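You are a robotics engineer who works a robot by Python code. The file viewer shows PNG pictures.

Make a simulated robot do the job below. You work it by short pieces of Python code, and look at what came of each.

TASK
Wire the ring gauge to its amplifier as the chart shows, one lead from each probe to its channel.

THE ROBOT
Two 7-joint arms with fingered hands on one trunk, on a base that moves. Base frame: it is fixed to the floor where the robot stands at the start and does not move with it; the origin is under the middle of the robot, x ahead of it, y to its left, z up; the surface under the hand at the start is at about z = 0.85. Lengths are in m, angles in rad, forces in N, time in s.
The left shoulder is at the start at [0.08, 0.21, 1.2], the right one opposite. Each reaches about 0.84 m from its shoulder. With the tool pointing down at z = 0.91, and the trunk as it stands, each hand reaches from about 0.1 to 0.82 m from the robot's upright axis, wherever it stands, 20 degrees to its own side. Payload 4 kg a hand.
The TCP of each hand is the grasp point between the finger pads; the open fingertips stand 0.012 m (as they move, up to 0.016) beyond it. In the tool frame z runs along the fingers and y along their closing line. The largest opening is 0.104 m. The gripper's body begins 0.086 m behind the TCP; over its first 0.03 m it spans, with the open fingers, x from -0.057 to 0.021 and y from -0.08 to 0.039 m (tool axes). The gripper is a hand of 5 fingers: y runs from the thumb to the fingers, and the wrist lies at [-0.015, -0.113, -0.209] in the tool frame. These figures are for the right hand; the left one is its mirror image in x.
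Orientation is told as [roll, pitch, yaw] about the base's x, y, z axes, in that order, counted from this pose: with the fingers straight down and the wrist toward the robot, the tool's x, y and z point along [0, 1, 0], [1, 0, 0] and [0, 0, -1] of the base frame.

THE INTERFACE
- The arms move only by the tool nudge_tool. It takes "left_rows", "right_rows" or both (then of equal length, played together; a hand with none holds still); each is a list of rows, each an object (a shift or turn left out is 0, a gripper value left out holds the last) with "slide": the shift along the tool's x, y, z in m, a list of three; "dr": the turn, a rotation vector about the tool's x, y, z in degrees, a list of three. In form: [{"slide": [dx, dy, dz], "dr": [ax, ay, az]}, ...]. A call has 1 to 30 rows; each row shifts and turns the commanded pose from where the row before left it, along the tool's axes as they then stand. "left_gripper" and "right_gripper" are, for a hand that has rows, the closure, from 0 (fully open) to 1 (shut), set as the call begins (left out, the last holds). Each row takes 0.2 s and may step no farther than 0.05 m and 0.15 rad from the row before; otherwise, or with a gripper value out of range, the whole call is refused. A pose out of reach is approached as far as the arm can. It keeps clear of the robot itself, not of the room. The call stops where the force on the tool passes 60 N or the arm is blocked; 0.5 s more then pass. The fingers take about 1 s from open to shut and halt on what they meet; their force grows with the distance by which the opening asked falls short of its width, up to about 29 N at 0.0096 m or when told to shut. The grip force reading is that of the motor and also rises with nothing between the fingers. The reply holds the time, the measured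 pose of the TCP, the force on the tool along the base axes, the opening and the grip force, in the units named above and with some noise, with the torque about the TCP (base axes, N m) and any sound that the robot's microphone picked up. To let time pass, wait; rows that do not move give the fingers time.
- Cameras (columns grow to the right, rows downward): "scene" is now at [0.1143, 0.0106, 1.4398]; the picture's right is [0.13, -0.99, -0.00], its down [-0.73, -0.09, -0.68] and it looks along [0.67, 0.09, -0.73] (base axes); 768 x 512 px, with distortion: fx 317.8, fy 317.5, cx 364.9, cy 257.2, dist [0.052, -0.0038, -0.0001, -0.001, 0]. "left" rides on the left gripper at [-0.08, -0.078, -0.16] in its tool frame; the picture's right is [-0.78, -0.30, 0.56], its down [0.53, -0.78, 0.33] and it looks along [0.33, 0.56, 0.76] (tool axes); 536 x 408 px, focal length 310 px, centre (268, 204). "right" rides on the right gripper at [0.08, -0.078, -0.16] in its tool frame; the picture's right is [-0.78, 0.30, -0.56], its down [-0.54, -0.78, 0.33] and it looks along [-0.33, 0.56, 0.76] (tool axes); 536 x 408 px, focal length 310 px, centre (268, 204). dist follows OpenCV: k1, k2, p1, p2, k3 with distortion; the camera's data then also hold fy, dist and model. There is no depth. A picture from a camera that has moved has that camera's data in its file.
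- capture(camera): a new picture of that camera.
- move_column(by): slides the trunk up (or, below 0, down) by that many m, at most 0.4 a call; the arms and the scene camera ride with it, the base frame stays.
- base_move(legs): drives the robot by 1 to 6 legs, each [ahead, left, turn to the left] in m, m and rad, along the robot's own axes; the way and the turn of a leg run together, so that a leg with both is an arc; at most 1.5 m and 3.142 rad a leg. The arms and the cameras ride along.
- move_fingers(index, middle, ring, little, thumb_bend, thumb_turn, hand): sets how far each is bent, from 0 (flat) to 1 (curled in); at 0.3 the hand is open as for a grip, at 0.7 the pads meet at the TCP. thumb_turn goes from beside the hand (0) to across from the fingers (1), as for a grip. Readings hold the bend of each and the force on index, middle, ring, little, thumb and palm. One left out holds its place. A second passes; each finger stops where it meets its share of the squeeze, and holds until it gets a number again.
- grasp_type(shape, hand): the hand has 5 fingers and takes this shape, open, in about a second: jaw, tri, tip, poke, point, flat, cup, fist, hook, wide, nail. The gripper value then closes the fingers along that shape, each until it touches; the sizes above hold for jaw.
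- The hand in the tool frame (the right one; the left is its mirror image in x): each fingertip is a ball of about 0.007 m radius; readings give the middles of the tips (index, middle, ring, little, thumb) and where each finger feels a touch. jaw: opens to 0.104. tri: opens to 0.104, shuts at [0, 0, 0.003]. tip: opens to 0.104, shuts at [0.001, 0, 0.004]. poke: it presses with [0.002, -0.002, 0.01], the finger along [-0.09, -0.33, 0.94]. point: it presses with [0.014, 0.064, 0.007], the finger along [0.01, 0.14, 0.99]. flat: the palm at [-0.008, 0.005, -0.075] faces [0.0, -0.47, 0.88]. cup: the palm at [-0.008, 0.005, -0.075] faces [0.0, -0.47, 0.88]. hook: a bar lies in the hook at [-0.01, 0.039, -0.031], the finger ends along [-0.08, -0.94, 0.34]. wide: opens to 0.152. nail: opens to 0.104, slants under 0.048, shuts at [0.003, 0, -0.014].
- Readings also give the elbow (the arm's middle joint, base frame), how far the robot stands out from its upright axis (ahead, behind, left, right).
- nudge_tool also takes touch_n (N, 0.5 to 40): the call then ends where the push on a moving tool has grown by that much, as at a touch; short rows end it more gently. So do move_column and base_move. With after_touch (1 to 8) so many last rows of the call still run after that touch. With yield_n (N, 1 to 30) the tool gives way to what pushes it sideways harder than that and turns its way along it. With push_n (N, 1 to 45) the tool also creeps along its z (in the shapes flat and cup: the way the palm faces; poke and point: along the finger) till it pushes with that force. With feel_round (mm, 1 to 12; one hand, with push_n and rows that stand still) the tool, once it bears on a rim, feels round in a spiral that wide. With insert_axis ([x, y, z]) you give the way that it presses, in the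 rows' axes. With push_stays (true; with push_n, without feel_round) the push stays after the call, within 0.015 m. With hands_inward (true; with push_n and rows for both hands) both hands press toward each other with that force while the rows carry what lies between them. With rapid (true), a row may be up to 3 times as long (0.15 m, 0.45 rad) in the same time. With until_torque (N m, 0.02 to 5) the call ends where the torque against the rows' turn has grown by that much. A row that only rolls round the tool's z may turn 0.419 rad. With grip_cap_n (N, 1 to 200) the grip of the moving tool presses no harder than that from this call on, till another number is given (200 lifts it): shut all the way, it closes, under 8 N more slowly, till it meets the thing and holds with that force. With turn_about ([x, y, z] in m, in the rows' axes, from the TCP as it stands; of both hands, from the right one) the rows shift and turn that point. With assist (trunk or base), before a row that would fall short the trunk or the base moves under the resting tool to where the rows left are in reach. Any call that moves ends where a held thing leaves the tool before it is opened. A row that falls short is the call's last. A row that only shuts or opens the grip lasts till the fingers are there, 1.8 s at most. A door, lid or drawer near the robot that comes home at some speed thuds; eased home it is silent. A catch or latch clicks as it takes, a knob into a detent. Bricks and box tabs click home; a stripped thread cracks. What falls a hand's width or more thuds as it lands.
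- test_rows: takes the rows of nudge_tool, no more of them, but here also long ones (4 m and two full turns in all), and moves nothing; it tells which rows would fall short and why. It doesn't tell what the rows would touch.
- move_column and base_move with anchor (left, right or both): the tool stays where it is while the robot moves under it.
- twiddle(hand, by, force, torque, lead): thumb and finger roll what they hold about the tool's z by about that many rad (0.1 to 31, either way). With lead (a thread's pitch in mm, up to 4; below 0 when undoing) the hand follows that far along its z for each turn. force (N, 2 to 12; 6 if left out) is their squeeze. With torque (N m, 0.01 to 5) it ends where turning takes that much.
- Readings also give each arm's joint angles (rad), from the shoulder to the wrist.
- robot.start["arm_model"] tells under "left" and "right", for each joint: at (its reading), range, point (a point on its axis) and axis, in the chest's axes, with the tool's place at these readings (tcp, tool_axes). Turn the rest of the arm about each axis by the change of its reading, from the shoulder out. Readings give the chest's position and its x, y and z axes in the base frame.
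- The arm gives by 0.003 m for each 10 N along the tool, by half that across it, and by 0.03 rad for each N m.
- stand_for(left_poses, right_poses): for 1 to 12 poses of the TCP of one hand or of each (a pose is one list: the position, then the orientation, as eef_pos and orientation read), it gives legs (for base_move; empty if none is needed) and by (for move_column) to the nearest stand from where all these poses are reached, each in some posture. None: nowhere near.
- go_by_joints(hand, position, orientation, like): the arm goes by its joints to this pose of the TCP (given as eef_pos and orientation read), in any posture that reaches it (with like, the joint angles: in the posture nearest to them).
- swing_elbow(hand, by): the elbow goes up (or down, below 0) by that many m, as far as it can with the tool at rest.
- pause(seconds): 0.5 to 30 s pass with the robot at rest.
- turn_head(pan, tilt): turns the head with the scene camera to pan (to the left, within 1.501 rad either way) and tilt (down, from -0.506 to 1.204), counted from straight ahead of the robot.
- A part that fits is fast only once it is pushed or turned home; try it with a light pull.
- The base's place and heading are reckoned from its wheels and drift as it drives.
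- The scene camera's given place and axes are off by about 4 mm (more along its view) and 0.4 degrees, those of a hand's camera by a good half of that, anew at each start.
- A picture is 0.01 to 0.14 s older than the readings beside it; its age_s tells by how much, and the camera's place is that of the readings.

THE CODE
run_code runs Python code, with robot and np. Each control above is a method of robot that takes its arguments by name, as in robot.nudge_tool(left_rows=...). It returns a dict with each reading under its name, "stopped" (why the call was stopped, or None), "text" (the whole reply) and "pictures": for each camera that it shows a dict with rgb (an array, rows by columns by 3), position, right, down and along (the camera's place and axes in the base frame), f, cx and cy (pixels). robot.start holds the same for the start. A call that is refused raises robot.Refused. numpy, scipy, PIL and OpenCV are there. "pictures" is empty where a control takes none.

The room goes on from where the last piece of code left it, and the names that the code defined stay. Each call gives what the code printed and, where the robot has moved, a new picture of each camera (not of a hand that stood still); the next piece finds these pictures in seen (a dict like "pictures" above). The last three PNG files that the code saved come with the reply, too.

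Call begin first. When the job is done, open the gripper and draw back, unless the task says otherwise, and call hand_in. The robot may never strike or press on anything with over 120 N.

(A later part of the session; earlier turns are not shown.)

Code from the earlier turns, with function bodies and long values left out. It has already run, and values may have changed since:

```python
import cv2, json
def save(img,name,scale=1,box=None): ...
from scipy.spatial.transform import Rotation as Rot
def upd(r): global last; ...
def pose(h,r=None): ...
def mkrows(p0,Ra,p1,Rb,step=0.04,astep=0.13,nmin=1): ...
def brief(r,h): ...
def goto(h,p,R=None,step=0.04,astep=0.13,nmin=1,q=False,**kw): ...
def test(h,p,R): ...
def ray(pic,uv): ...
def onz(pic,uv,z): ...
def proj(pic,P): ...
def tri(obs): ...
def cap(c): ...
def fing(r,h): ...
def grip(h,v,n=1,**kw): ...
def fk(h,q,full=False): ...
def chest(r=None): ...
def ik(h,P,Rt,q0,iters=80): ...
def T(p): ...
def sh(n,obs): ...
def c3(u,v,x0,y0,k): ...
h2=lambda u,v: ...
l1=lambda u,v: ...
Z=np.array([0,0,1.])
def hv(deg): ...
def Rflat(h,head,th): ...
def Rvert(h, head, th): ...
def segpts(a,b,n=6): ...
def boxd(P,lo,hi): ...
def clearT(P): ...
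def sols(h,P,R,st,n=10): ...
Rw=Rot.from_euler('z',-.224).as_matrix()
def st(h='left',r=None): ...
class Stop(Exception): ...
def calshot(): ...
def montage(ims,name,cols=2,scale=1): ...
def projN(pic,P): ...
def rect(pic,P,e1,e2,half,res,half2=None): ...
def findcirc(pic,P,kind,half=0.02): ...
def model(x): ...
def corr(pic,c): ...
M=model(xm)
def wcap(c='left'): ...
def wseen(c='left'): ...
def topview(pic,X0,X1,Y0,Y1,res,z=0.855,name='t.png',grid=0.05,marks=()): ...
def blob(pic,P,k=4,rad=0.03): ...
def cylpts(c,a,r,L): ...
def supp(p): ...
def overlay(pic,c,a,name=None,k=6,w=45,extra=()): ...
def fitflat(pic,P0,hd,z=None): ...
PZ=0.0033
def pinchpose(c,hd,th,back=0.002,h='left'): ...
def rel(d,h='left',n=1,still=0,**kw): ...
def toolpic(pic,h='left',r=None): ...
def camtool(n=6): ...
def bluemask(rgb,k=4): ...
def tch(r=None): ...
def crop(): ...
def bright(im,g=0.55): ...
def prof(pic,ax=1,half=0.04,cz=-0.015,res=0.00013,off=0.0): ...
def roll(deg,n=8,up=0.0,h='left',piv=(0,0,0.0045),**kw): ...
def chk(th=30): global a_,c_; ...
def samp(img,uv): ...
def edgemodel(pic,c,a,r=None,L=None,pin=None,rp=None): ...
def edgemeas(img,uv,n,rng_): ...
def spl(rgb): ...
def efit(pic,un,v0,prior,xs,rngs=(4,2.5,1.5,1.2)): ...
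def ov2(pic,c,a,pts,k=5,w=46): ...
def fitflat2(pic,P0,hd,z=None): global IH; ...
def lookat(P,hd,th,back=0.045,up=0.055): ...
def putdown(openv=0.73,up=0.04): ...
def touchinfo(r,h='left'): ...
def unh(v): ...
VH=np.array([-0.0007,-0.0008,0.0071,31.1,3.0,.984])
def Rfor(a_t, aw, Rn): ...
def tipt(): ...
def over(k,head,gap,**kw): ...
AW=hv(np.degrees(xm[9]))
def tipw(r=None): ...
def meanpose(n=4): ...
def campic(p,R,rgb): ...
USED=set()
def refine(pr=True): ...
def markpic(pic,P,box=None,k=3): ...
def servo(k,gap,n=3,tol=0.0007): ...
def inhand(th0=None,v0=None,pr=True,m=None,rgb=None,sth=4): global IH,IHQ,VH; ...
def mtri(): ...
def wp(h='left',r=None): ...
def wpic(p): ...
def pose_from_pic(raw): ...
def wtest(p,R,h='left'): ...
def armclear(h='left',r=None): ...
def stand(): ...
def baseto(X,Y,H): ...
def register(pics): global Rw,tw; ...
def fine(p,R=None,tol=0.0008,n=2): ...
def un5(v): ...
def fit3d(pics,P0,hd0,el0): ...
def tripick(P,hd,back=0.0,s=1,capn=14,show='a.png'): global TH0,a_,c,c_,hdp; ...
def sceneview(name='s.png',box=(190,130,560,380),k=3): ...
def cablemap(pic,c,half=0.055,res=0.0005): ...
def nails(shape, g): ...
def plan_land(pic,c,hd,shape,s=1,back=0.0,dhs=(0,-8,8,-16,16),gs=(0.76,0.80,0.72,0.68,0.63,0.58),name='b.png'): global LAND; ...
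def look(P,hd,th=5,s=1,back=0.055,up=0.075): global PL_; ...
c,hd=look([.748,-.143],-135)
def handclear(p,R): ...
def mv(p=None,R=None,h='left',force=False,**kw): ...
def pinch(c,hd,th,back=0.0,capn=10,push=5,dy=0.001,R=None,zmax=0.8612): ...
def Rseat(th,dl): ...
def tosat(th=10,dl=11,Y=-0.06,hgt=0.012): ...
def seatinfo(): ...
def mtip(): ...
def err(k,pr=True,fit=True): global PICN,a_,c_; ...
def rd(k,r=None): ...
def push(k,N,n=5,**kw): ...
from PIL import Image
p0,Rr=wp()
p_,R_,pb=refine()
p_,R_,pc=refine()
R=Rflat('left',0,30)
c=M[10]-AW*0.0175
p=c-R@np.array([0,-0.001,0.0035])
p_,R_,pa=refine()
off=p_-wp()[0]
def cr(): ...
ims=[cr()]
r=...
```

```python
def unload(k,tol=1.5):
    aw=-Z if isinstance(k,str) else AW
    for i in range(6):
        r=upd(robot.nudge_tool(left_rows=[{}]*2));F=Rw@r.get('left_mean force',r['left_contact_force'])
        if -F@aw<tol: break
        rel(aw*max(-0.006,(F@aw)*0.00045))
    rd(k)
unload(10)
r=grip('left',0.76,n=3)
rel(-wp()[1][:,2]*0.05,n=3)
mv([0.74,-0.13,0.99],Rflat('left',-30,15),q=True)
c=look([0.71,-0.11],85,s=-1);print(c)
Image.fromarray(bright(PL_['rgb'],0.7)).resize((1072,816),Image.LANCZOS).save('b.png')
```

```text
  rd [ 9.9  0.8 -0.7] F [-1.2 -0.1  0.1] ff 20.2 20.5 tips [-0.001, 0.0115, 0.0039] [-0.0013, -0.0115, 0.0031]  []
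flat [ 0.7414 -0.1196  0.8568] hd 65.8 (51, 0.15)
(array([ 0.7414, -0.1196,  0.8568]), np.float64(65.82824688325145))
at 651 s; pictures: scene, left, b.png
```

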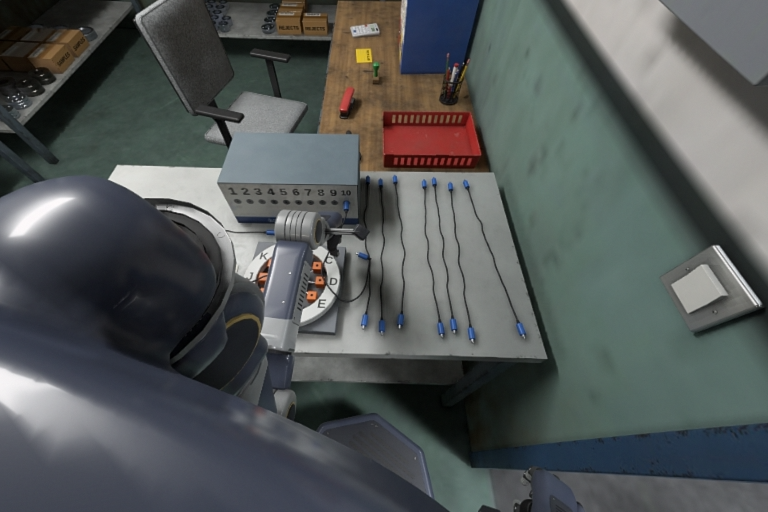

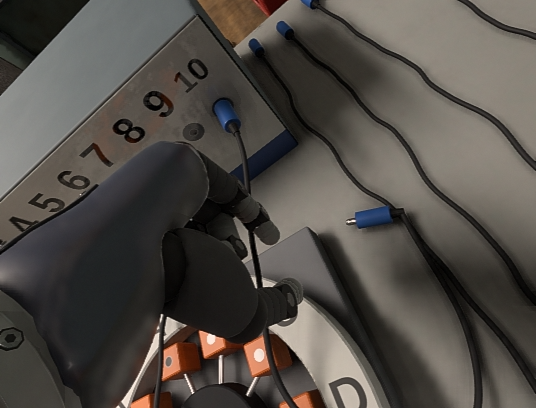

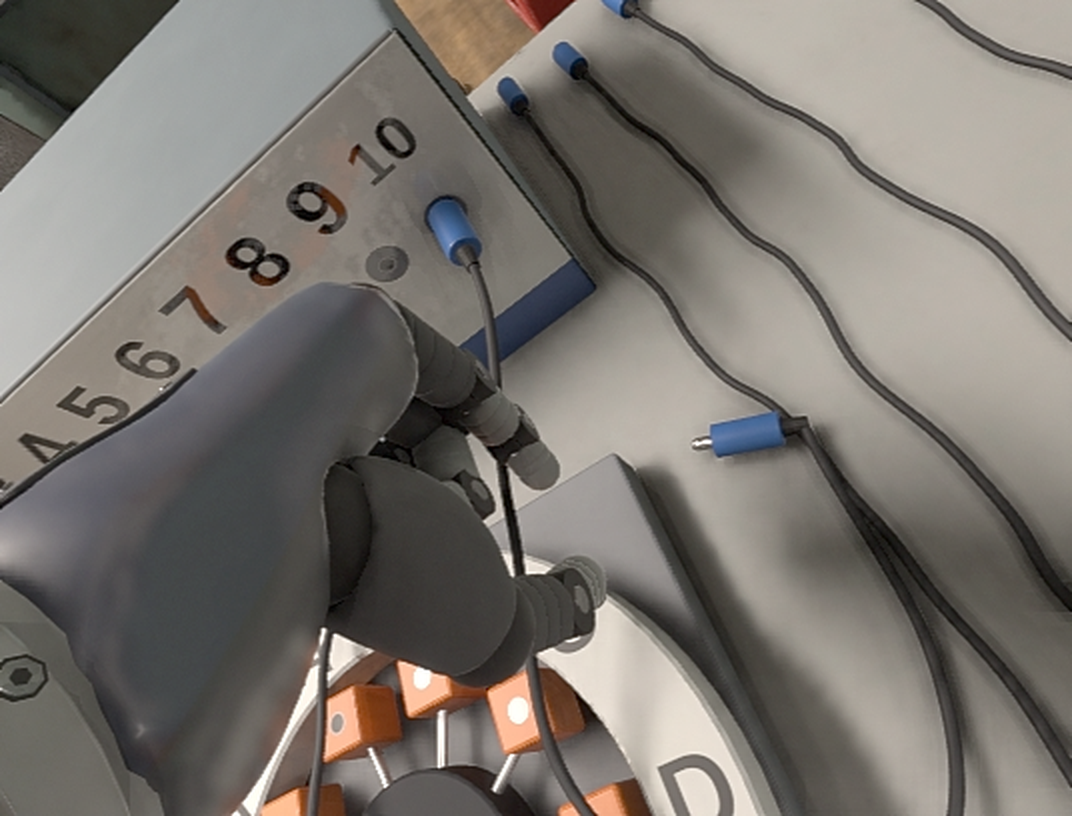

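```python
c,hd=c if isinstance(c,tuple) else (c,hd)
ims=[]
for back in (0,-0.004,-0.007):
    print(plan_land(PL_,c,hd,'tip',s=-1,back=back));ims.append(LAND)
Image.fromarray(np.hstack(ims)).save('b.png')
```

```text
land: clear 0.0 mm heading 65.8 closure 0.76
(np.float64(65.82824688325145), 0.76, np.float64(0.0))
land: clear 2.5 mm heading 81.8 closure 0.76
(np.float64(81.82824688325145), 0.76, np.float64(0.0025))
land: clear 5.1 mm heading 81.8 closure 0.76
(np.float64(81.82824688325145), 0.76, np.float64(0.005099019513592784))
at 651 s; pictures: b.png
```

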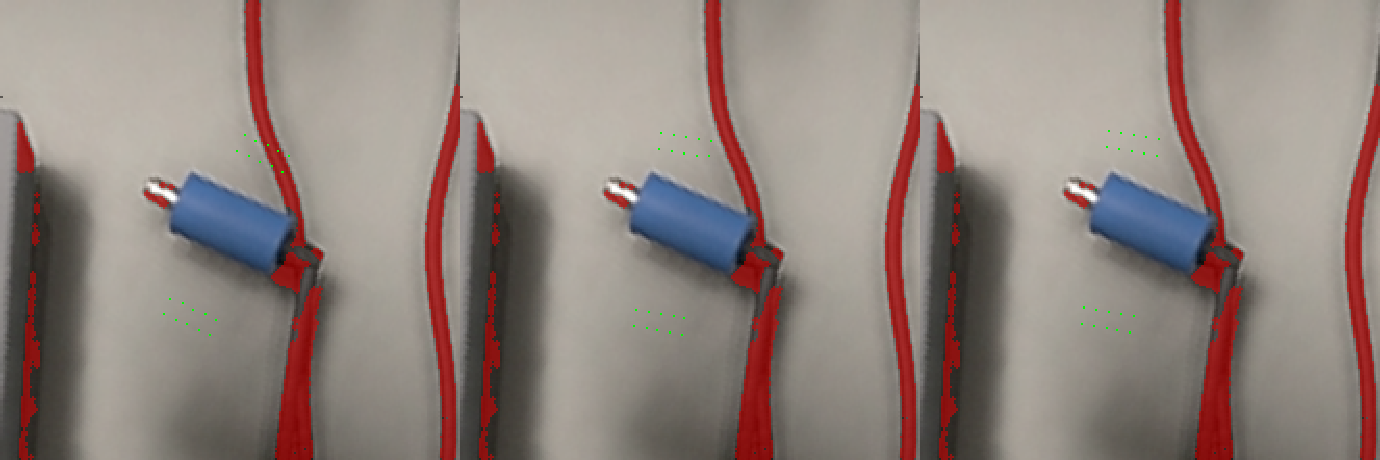

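```python
grip('left',0.77,n=1)
h2=79
cc_=c+hv(hd)*0.004
R=Rflat('left',h2+180,5)
print(handclear(cc_,R)[:3])
mv(cc_+Z*0.06,R,q=True)
pinch(cc_,h2+180,5,capn=8,R=R)
r=rel([0,0,.014],n=4,still=1);touchinfo(r)
Image.fromarray(bright(cap('left')['rgb'],0.7)).resize((1072,816),Image.LANCZOS).save('b.png')
```

```text
[(0.0101, 'table', 'iDIP'), (0.0179, 'plate', 'rPIP'), (0.0298, 'plug10', 'lMCP')]
  pp [ 0.7441 -0.1162  0.8583] F [-0.6  0.5  3.1] ff [0.3, 0.0, 0.0, 0.0, 4.4, 0.0] touch [(4, [0.0044, -0.0222, 0.0117])] 
  off [-0.0003  0.0002  0.    ]
  pp [ 0.7454 -0.1156  0.8592] F [-0.7  0.3  4.9] ff [8.1, 0.0, 0.0, 0.0, 5.7, 0.0] touch [(0, [-0.002, 0.0091, 0.0084]), (4, [-0.0013, -0.0063, 0.0042])] 
  pp [ 0.7435 -0.1153  0.8702] F [-0.4 -0.3  0.2] ff [7.7, 0.0, 0.0, 0.0, 7.7, 0.1] touch [(0, [-0.0001, 0.0071, 0.0056]), (4, [-0.0007, -0.0071, 0.0038])]
at 661 s; pictures: scene, left, b.png
```

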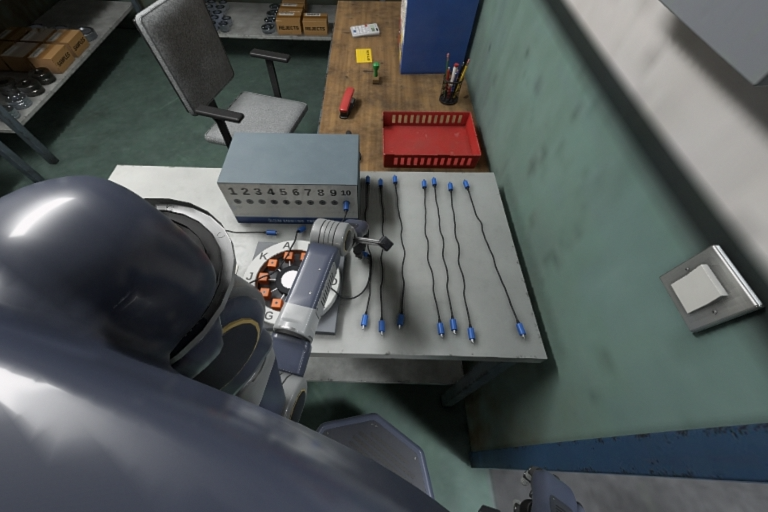

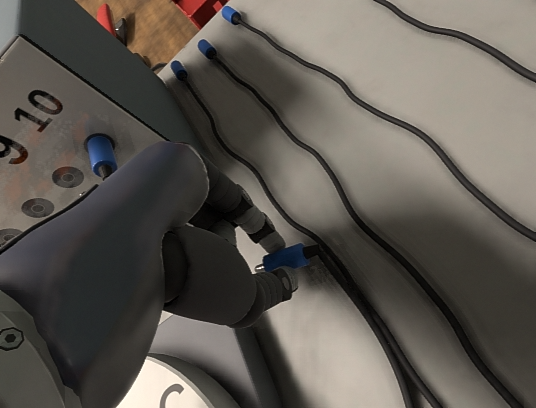

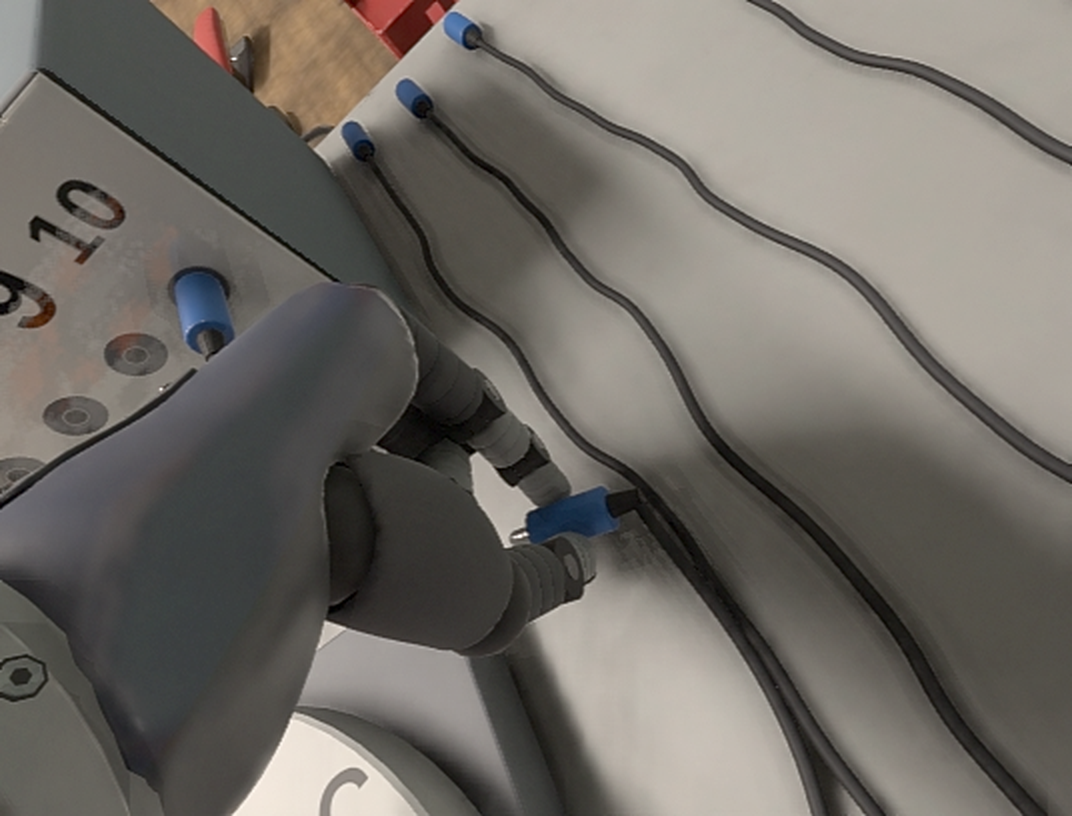

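```python
rel([0,0,.012],n=2)
mv([0.73,-0.20,0.885],Rflat('left',-140,5),step=0.02,astep=0.08,q=True);tch()
mv([0.71,-0.258,0.88],Rflat('left',-180,5),step=0.02,astep=0.08);tch()
pic=wcap();topview(pic,0.55,0.85,-0.42,-0.08,0.0005,name='t.png')
```

```text
t 664.3 gap 0.0069 ff [7.6, 0.1, 0.0, 0.0, 7.7, 0.1] touch [(0, [-0.0003, 0.007, 0.0049]), (4, [-0.0009, -0.007, 0.0038])] tips [-0.0003, 0.011, 0.0044] [-0.0001, -0.0121, 0.0027] F [-0.6 -0.4 -0.3]
l t 667.0 stop None p [ 0.709  -0.2592  0.8823] z [-0.09 -0.   -1.  ] F [-0.4 -0.1 -0.6] gap 0.0069 gf 7.0 clr (0.139, 'amp') el [ 0.46 -0.05  1.07] q [ 0.11  0.45  0.16  1.12  0.57 -1.42 -1.25]
  t 667.0 gap 0.0069 ff [7.7, 0.0, 0.0, 0.1, 7.6, 0.1] touch [(0, [0.0, 0.007, 0.0051]), (4, [-0.001, -0.0073, 0.004])] tips [-0.0003, 0.011, 0.0044] [-0.0001, -0.0121, 0.0027] F [-0.4 -0.1 -0.6]
at 667 s; pictures: scene, left, t.png
```

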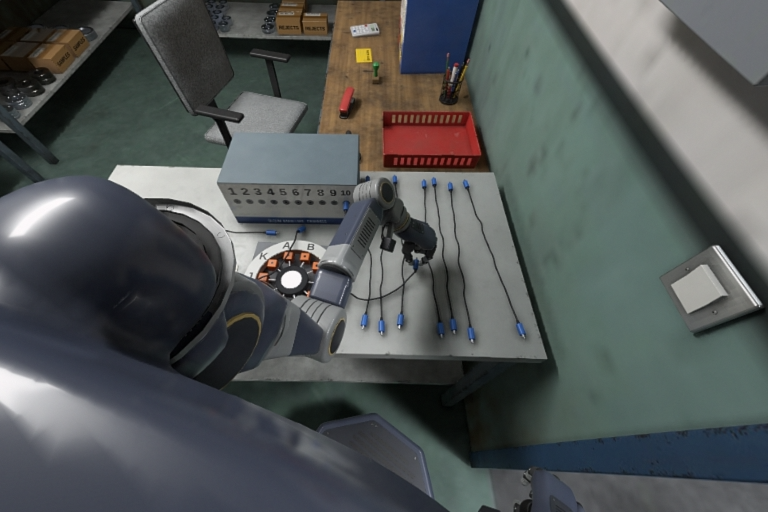

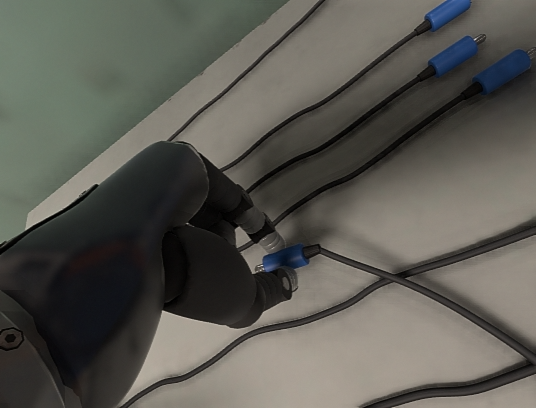

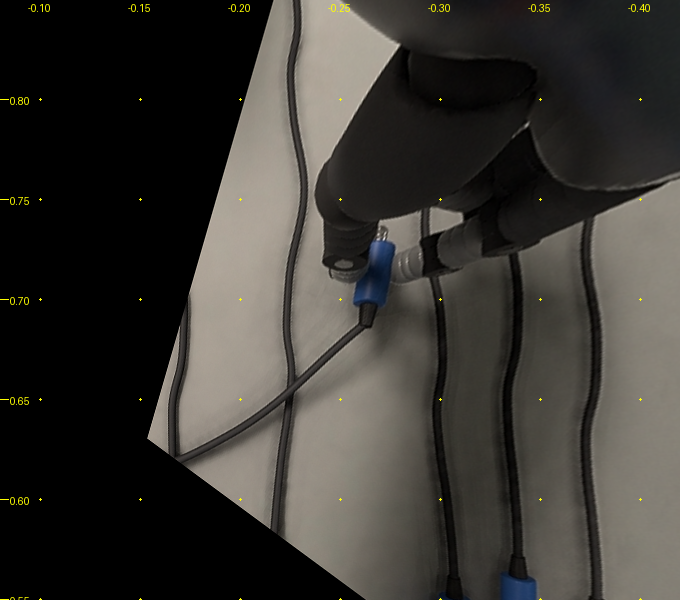

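```python
putdown(0.77,0.06)
mv([0.70,-0.25,0.95],Rflat('left',-90,8),q=True,astep=0.14)
c,hd=look([0.705,-0.26],-15,th=8)
print(plan_land(PL_,c,hd,'tip'));montage([IH,LAND],'b.png',2)
```

```text
pp [ 0.7109 -0.2576  0.8596] F [-0.   0.8  0.5] ff [7.9, 0.0, 0.0, 0.0, 8.2, 0.1] touch [(0, [-0.0005, 0.0072, 0.0049]), (4, [-0.0015, -0.0068, 0.004])] stopped in row 8 (left hand): the force on the tool changed by as much as was asked; the c
flat [ 0.7066 -0.2596  0.8568] hd -8.4 (47, 0.1)
land: clear 8.0 mm heading -8.4 closure 0.76
(np.float64(-8.399488516349615), 0.76, np.float64(0.0080156097709407))
at 680 s; pictures: scene, left, b.png
```

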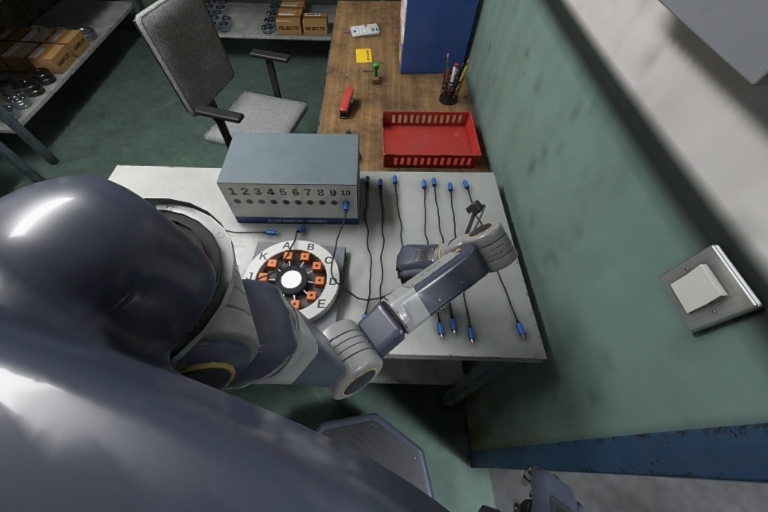

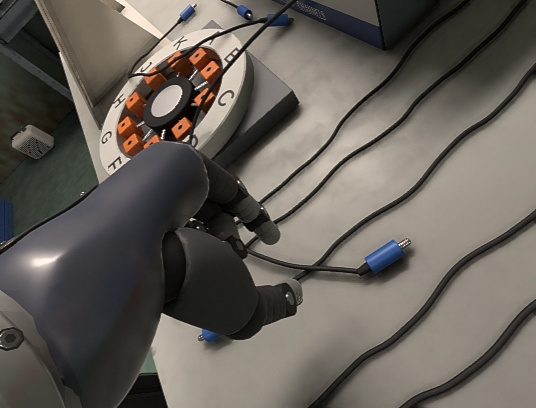

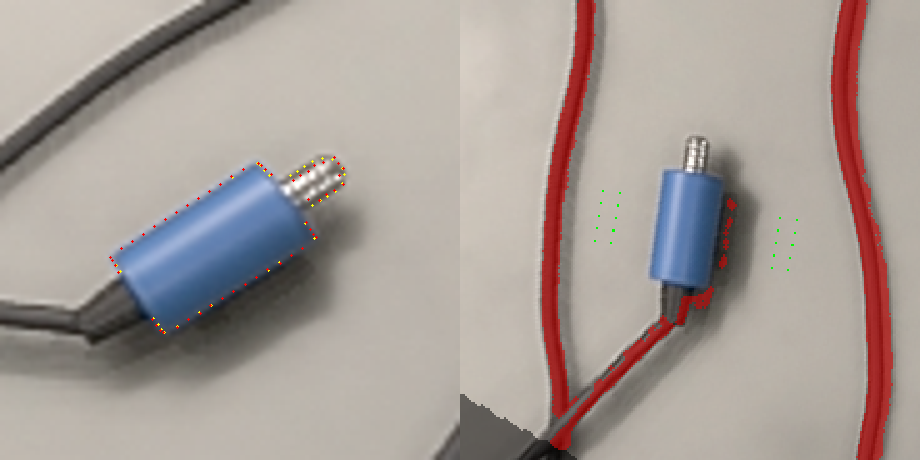

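```python
grip('left',0.76,n=1)
pinch(c,hd,8,back=0.002,capn=8)
r=rel([0,0,.014],n=4,still=1);touchinfo(r)
TH0=8;c_,a_=inhand()
i0=IH
rel([0,0,.03],n=2)
mv([0.73,-0.21,0.98],Rflat('left',-45,8),step=0.025,astep=0.1,q=True)
mv([0.77,-0.12,1.045],Rflat('left',-90,8),step=0.025,astep=0.1,q=True);tch()
c_,a_=inhand()
p,R=tosat(VH[3],11,hgt=0.022);mv(p,R,step=0.025,q=True)
p,R=tosat(VH[3],11,hgt=0.008);mv(p,R);fine(p,R);tch()
montage([i0,IH],'b.png',2)
```

```text
pp [ 0.7041 -0.2583  0.857 ] F [-0.5 -0.4  3.4] ff [0.1, 0.0, 0.0, 0.0, 1.4, 0.0] touch [(4, [0.0048, -0.0153, 0.01])] 
  off [-0.0002  0.0013  0.    ]
  pp [ 0.7044 -0.2585  0.8583] F [ 0.  -0.2  6.2] ff [7.2, 0.1, 0.1, 0.1, 6.2, 0.1] touch [(0, [-0.0013, 0.0079, 0.0048]), (4, [-0.0001, -0.007, 0.0042])] 
  pp [ 0.7051 -0.2583  0.8716] F [ 0.3 -0.3 -0.5] ff [2.6, 0.1, 0.0, 0.0, 2.3, 0.0] touch [(0, [-0.001, 0.0058, 0.0036]), (4, [0.0, -0.0061, 0.004])] 
inhand c [-0.0013 -0.0007  0.0067] th 8.8 ay -0.4 k 0.994 ahead 0.0014 lat [ 0.     -0.0006  0.0003] (36, 0.14) tip [-0.0232 -0.0008  0.0101]
  t 694.6 gap 0.013 ff [2.2, 0.0, 0.0, 0.0, 2.3, 0.0] touch [(0, [-0.001, 0.0072, 0.0042]), (4, [0.0002, -0.0067, 0.0047])] tips [-0.0012, 0.012, 0.0037] [-0.0002, -0.0127, 0.0029] F [-0.2 -0.2  0. ]
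inhand c [-0.001   0.0028  0.0059] th 9.6 ay -31.7 k 0.942 ahead -0.0011 lat [-0.0015  0.0023 -0.0004] (16, 0.48) tip [-0.0196 -0.0088  0.0091]
l t 697.6 stop None p [ 0.8524 -0.0598  1.0295] z [ 0.18 -0.17 -0.97] F [-0.6 -0.2 -0.7] gap 0.0129 gf 3.9 clr (0.219, 'table') el [ 0.44 -0.02  1.07] q [ 0.27  0.36  0.33  1.68  0.05 -1.18  0.01]
  t 699.2 gap 0.0129 ff [2.2, 0.0, 0.0, 0.1, 2.2, 0.1] touch [(0, [-0.0008, 0.0071, 0.0052]), (4, [-0.0008, -0.0068, 0.0037])] tips [-0.0012, 0.012, 0.0037] [-0.0011, -0.0133, 0.0029] F [ 0.4  1.1 -0.6]
at 699 s; pictures: scene, left, b.png
```

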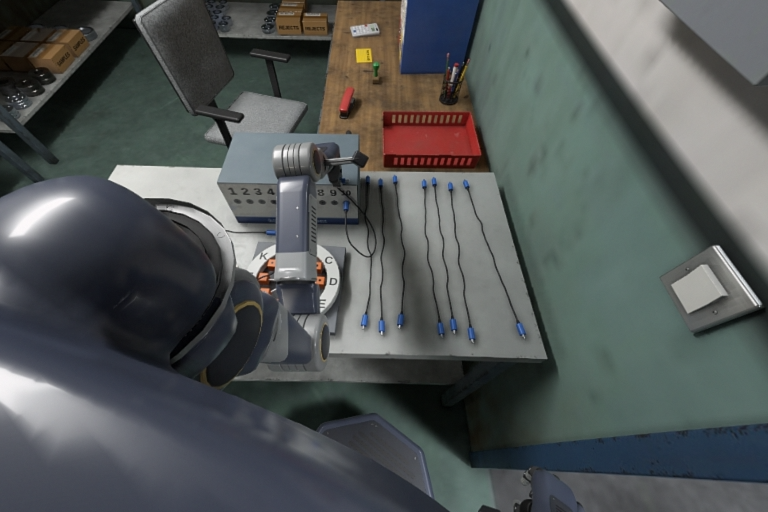

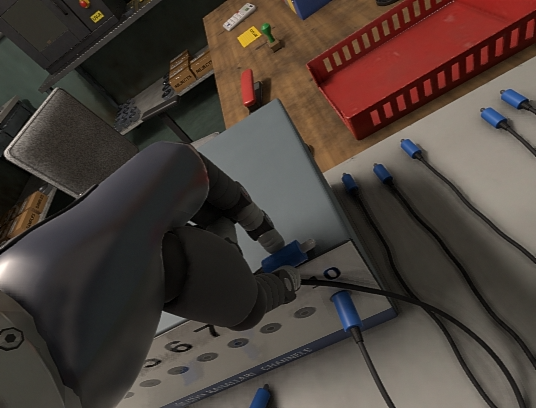

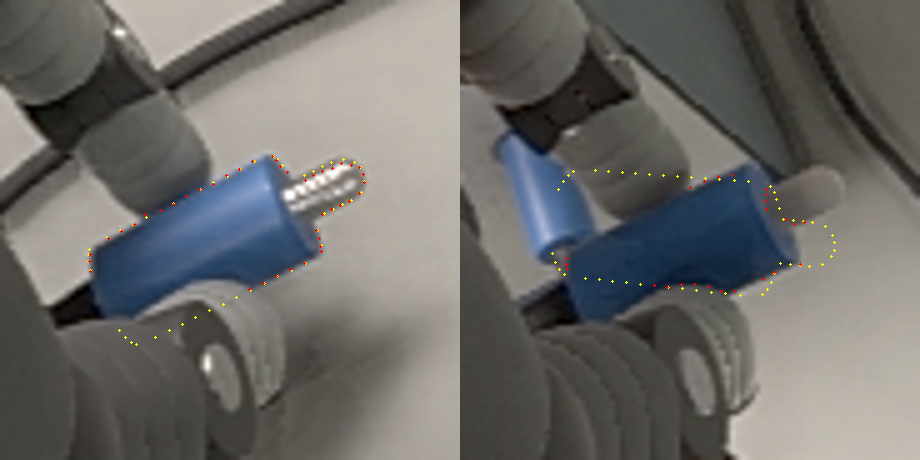

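```python
V0=np.array([-0.0013,-0.0007,0.0067,8.8,0,1.0])
c_,a_=inhand(8,V0);i0=IH
p,R=tosat(VH[3],11,hgt=0.008);fine(p,R)
r=rel([0,0,-.014],n=7,touch_n=1.5);touchinfo(r)
ax=(wp()[1].T@-Z).tolist()
r=grip('left',1.0,n=1,grip_cap_n=4)
r=upd(robot.nudge_tool(left_rows=[{}]*12,push_n=7,insert_axis=ax));touchinfo(r);print(wp()[0]);tch()
c_,a_=inhand(8,VH,m=mtip())
montage([i0,IH],'b.png',2)
```

```text
inhand c [-0.0021 -0.0009  0.0069] th 7.7 ay 4.0 k 1.006 ahead 0.0013 lat [-0.     -0.0006  0.0003] (41, 0.22) tip [-0.0241  0.0007  0.0099]
  pp [ 0.8592 -0.0557  1.0188] F [-0.3 -0.1  0.3] ff [2.5, 0.0, 0.1, 0.0, 2.5, 0.1] touch [(0, [-0.0007, 0.0069, 0.0043]), (4, [0.0, -0.0053, 0.0038])] stopped in row 6 (left hand): the force on the tool changed by as much as was asked; the c
  pp [ 0.8593 -0.0554  1.0161] F [-0.3 -0.   5. ] ff [8.3, 0.0, 0.0, 0.0, 3.4, 0.1] touch [(0, [0.0024, 0.0113, 0.008]), (4, [0.0004, -0.0065, 0.0033])] 
[ 0.8586 -0.055   1.0193]
  t 705.3 gap 0.0115 ff [8.3, 0.0, 0.0, 0.0, 3.4, 0.1] touch [(0, [0.0024, 0.0113, 0.008]), (4, [0.0004, -0.0065, 0.0033])] tips [-0.0012, 0.012, 0.0037] [0.0005, -0.0127, 0.0021] F [-0.3 -0.   5. ]
inhand c [-0.0021 -0.0003  0.0036] th 6.4 ay -0.8 k 1.007 ahead 0.0018 lat [ 0.     -0.0002  0.0001] (40, 0.2) tip [-0.0242 -0.0006  0.0061]
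at 705 s; pictures: scene, left, b.png
```

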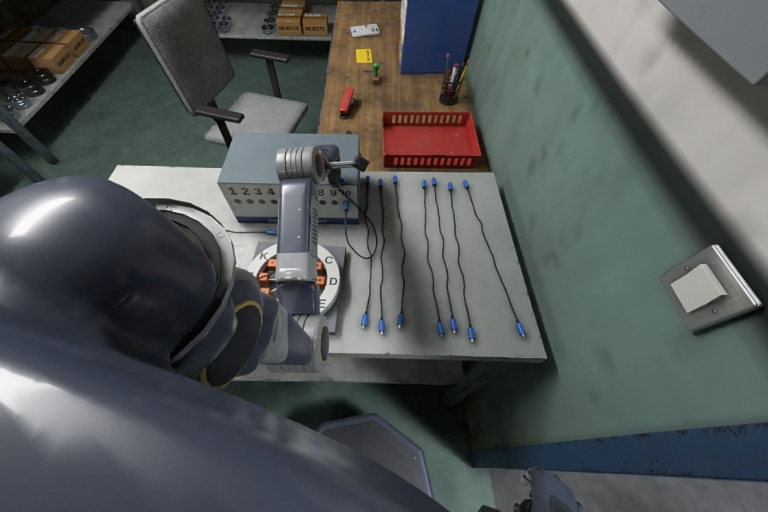

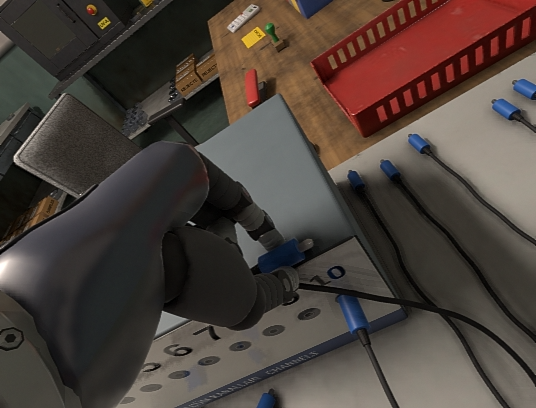

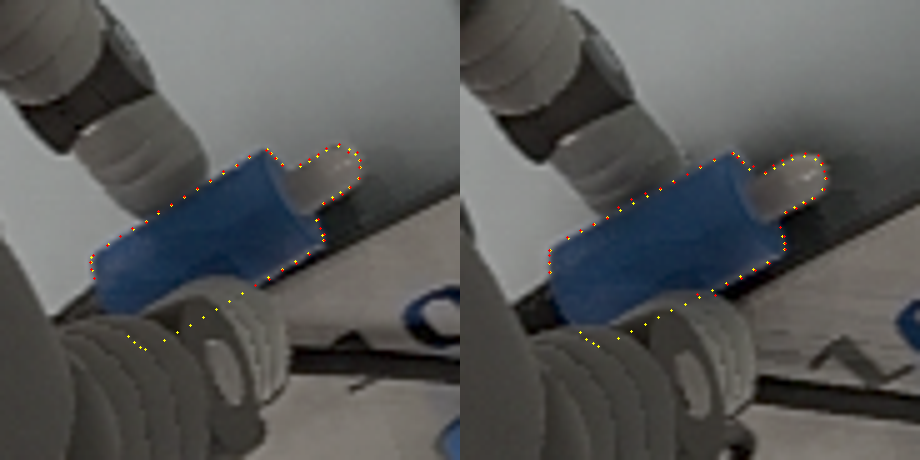

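```python
ims=[]
for i in range(3):
    R=wp()[1];Rm=R@Rot.from_rotvec([0,-np.radians(5),0]).as_matrix()
    r=upd(robot.nudge_tool(left_rows=roll(10.5,4,piv=(0,0,0.0036)),push_n=4,insert_axis=(Rm.T@-Z).tolist()));touchinfo(r)
    TH0=6.5+10.5*(i+1)
    c_,a_=inhand(TH0,VH,m=mtip(),sth=3);ims.append(IH)
    print(wp()[1]@a_)
montage(ims,'b.png',3)
```

```text
pp [ 0.8582 -0.054   1.0164] F [ 0.2 -0.2  4. ] ff [6.3, 0.1, 0.0, 0.0, 3.0, 0.0] touch [(0, [0.0015, 0.0108, 0.0067]), (4, [0.0001, -0.0064, 0.0029])] 
inhand c [-0.0023 -0.0004  0.0041] th 15.5 ay -1.5 k 1.011 ahead 0.0021 lat [ 0.0001 -0.0007  0.0003] (42, 0.18) tip [-0.0236 -0.001   0.0101]
[-0.0337 -0.9987  0.0377]
  pp [ 0.8599 -0.0548  1.0154] F [-0.3  0.7  4.7] ff [6.1, 0.0, 0.1, 0.0, 3.2, 0.0] touch [(0, [0.0007, 0.0102, 0.0069]), (4, [0.0001, -0.0067, 0.0025])] 
inhand c [-0.002  -0.0003  0.0042] th 26.0 ay -2.0 k 1.013 ahead 0.0016 lat [-0.      0.0001 -0.    ] (38, 0.14) tip [-0.0219 -0.0011  0.0139]
[-0.0409 -0.9984  0.0394]
  pp [ 0.8599 -0.055   1.0153] F [-0.1  0.4  2.9] ff [5.4, 0.0, 0.0, 0.0, 3.2, 0.0] touch [(0, [0.0014, 0.0086, 0.0059]), (4, [-0.0001, -0.0072, 0.0026])] 
inhand c [-0.002  -0.0004  0.0044] th 33.8 ay -2.2 k 1.028 ahead 0.0018 lat [-0.      0.0001 -0.    ] (43, 0.2) tip [-0.0205 -0.0012  0.0168]
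[-0.0548 -0.995   0.0839]
at 709 s; pictures: scene, left, b.png
```

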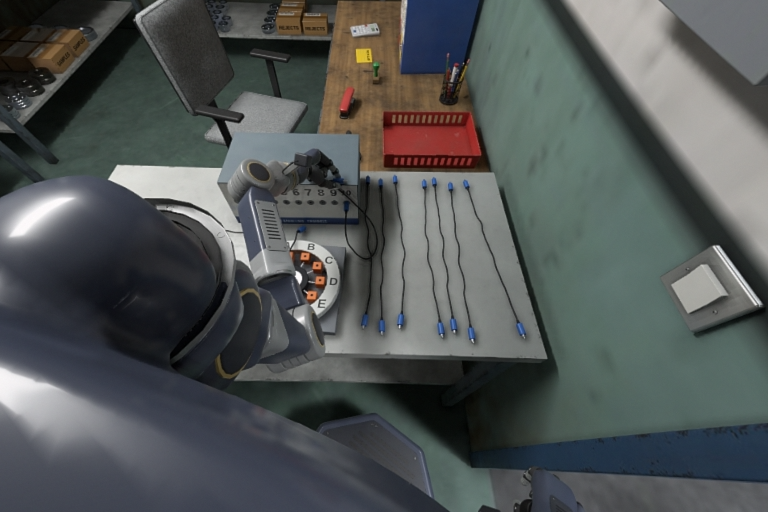

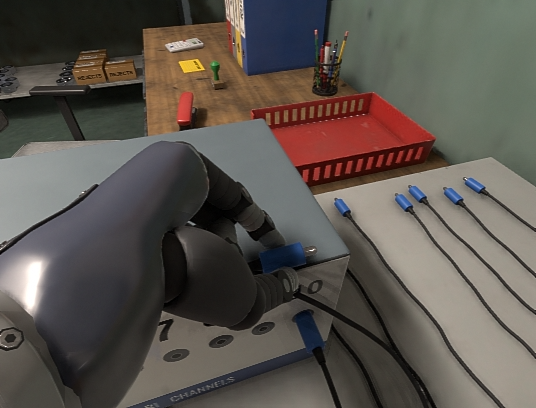

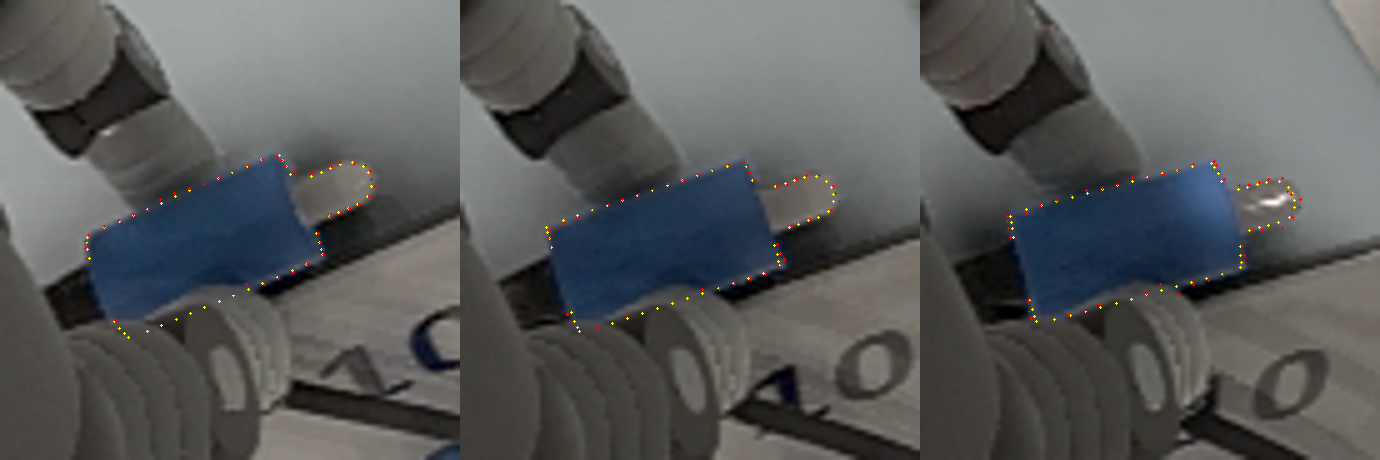

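```python
ax=(wp()[1].T@-Z).tolist()
r=grip('left',1.0,n=3,grip_cap_n=12,push_n=4,insert_axis=ax);touchinfo(r)
r=rel([0,0,.025],n=5,still=1);tch()
TH0=37;c_,a_=inhand(TH0,VH,m=mtip(),sth=2.5)
s_=stand();print(s_,M['F'])
for head in (20,35,50,65,80,95):
    p,R=over('F',head,0.0)
    so=sols('left',p,R,s_)
    print(head,handclear(p-Z*0.009,R)[:2],[(round(x[0],2),np.round(x[1],1),round(x[2],2),x[3]) for x in so[:1]])
save(IH,'b.png')
```

```text
pp [ 0.8601 -0.0553  1.0156] F [ 0.3 -0.1  3.3] ff [15.8, 0.0, 0.1, 0.1, 11.1, 0.1] touch [(0, [0.0007, 0.0089, 0.0065]), (4, [-0.0007, -0.0073, 0.001])] 
  t 710.9 gap 0.0101 ff [4.9, 0.1, 0.0, 0.0, 5.0, 0.0] touch [(0, [-0.0009, 0.007, 0.0026]), (4, [-0.0005, -0.0053, 0.0013])] tips [-0.0016, 0.0114, 0.0041] [0.0004, -0.0118, 0.003] F [-0.6 -0.2 -0.4]
inhand c [-0.0019  0.0004  0.0046] th 31.1 ay -1.0 k 1.013 ahead 0.0015 lat [-0.0001  0.0004 -0.0001] (42, 0.19) tip [-0.0209  0.      0.016 ]
[ 0.1734 -0.117  -0.5928  1.3521] [0.5799 0.0359 0.8954]
20 [(0.0109, 'ring', 'iDIP'), (0.0369, 'plate', 'iDIP')] [(np.float64(0.06), array([ 1.8, -0.7,  0. ,  1.9, -2. ,  1.5, -0. ]), np.float64(0.22), 'table')]
35 [(0.0109, 'ring', 'iDIP'), (0.0369, 'plate', 'iDIP')] [(np.float64(0.23), array([ 0.4, -0.9,  0.1,  1.9,  0.2,  0.2, -1.4]), np.float64(0.22), 'table')]
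50 [(0.0109, 'ring', 'iDIP'), (0.0369, 'plate', 'iDIP')] [(np.float64(0.33), array([ 0. , -0.8, -0.1,  1.9, -1.5, -0.7,  0.6]), np.float64(0.21), 'table')]
65 [(0.0109, 'ring', 'iDIP'), (0.0369, 'plate', 'iDIP')] [(np.float64(0.24), array([ 1.1, -0.9, -0.4,  1.9, -2.3, -0.3,  0.9]), np.float64(0.2), 'table')]
80 [(0.0109, 'ring', 'iDIP'), (0.0369, 'plate', 'iDIP')] [(np.float64(0.36), array([ 0.9, -0.7, -0.6,  1.8,  1.5,  0.9, -2.6]), np.float64(0.19), 'table')]
95 [(0.0109, 'ring', 'iDIP'), (0.0369, 'plate', 'iDIP')] [(np.float64(0.61), array([ 1.1, -0.5, -0.8,  1.7, -1.6, -1.2,  0.5]), np.float64(0.19), 'table')]
at 711 s; pictures: scene, left, b.png
```

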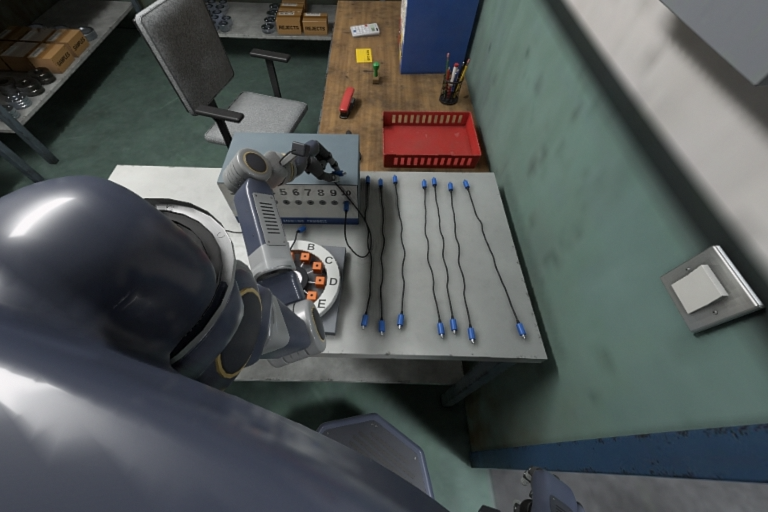

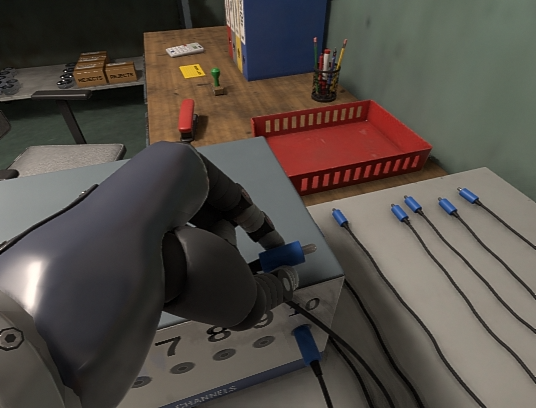

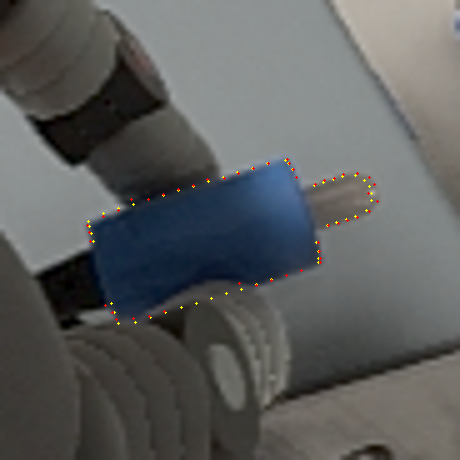

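```python
r=grip('left',1.0,n=3,grip_cap_n=10);tch()
mv([0.74,-0.06,1.05],step=0.025,q=True)
mv([0.68,-0.04,1.02],Rflat('left',-90,-10),step=0.025,q=True);tch()
TH0=33;c_,a_=inhand(TH0,VH,m=mtip(),sth=3)
p,R=over('F',70,0.06)
mv(p,R,step=0.025);tch()
e=err('F')
montage([IH,markpic(PICN,[M[k] for k in 'ABCDEFGHJK'])],'b.png',2) if False else Image.fromarray(markpic(PICN,[M[k] for k in 'ABCDEFGHJK'],box=(180,130,500,400))).save('b.png')
```

```text
t 711.6 gap 0.0102 ff [4.5, 0.0, 0.1, 0.1, 4.7, 0.0] touch [(0, [-0.0012, 0.0074, 0.0022]), (4, [-0.0013, -0.0056, 0.0023])] tips [-0.0016, 0.0114, 0.0041] [0.0004, -0.0118, 0.003] F [ 0.2  0.5 -0. ]
  t 716.5 gap 0.0089 ff [4.3, 0.0, 0.0, 0.0, 4.5, 0.0] touch [(0, [-0.0011, 0.007, 0.0028]), (4, [-0.0012, -0.0067, 0.003])] tips [-0.0016, 0.0114, 0.0041] [-0.0002, -0.0115, 0.0033] F [-0.6  0.1 -1.5]
inhand c [-0.0022  0.0001  0.0048] th 27.8 ay -4.1 k 1.015 ahead 0.0015 lat [ 0.     -0.0001  0.    ] (37, 0.13) tip [-0.0218 -0.0015  0.0151]
l t 719.5 stop None p [0.5758 0.0335 0.984 ] z [ 0.33  0.82 -0.47] F [-0.5 -0.2 -0.3] gap 0.0091 gf 4.4 clr (0.248, 'table') el [0.23 0.16 1.12] q [-0.25 -0.62 -0.16  2.   -1.35 -1.44  0.51]
  t 719.5 gap 0.0091 ff [4.5, 0.0, 0.0, 0.0, 4.5, 0.1] touch [(0, [-0.0008, 0.007, 0.0032]), (4, [-0.0009, -0.0061, 0.002])] tips [-0.0016, 0.0114, 0.0041] [-0.0002, -0.0115, 0.0033] F [-0.5 -0.2 -0.3]
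  tip-hole mm [-2.8 -0.4 61.3] axis [-0.033 -0.045 -0.998] th 24.6 ay -5.0 (44, 0.21) by readings [-3.4 -0.7 61.7]
at 719 s; pictures: scene, left, b.png
```

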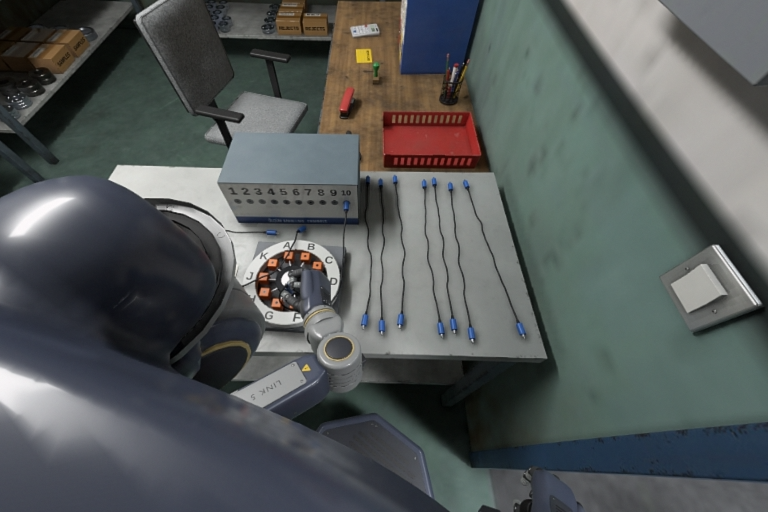

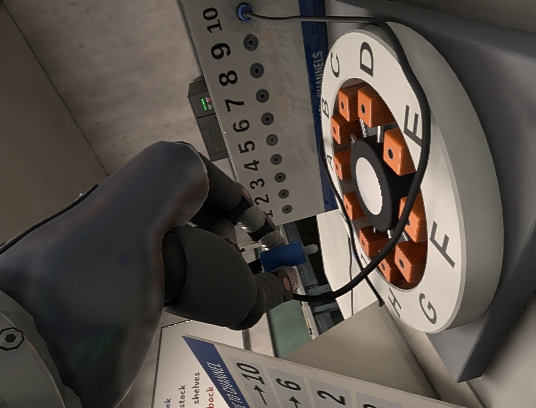

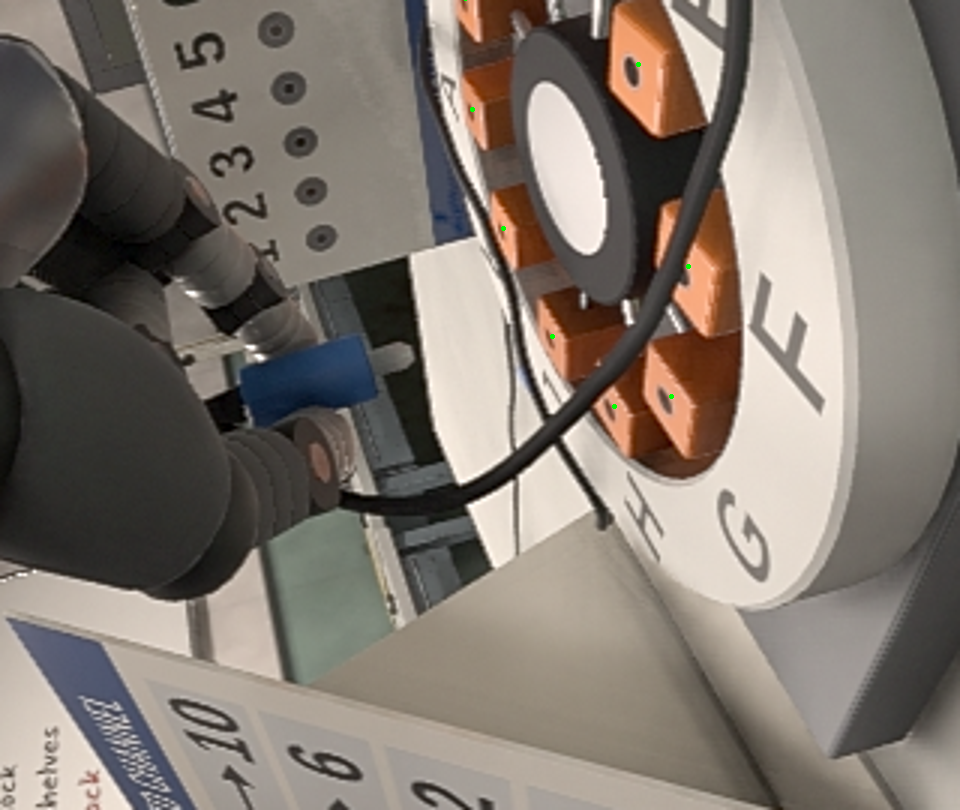

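```python
TH0=25
p,R=over('F',70,0.015)
mv(p,R,step=0.01);tch()
e=err('F')
Image.fromarray(markpic(PICN,[M[k] for k in 'ABCDEFGHJK'],box=(180,130,500,400))).save('b.png')
```

```text
l t 720.8 stop None p [0.5792 0.0313 0.9351] z [ 0.35  0.84 -0.42] F [ 1.4  0.5 -0.3] gap 0.0091 gf 4.5 clr (0.191, 'table') el [0.25 0.15 1.11] q [-0.25 -0.56 -0.16  1.78 -1.41 -1.42  0.66]
  t 720.8 gap 0.0091 ff [4.4, 0.0, 0.0, 0.0, 4.3, 0.1] touch [(0, [-0.0005, 0.0074, 0.0025]), (4, [-0.0012, -0.0053, 0.002])] tips [-0.0016, 0.0114, 0.0041] [-0.0002, -0.0115, 0.0033] F [ 1.4  0.5 -0.3]
  tip-hole mm [ 0.  -2.4 13.6] axis [-0.069 -0.085 -0.994] th 18.8 ay -6.9 (41, 0.27) by readings [-0.8 -3.6 12.9]
at 721 s; pictures: scene, left, b.png
```

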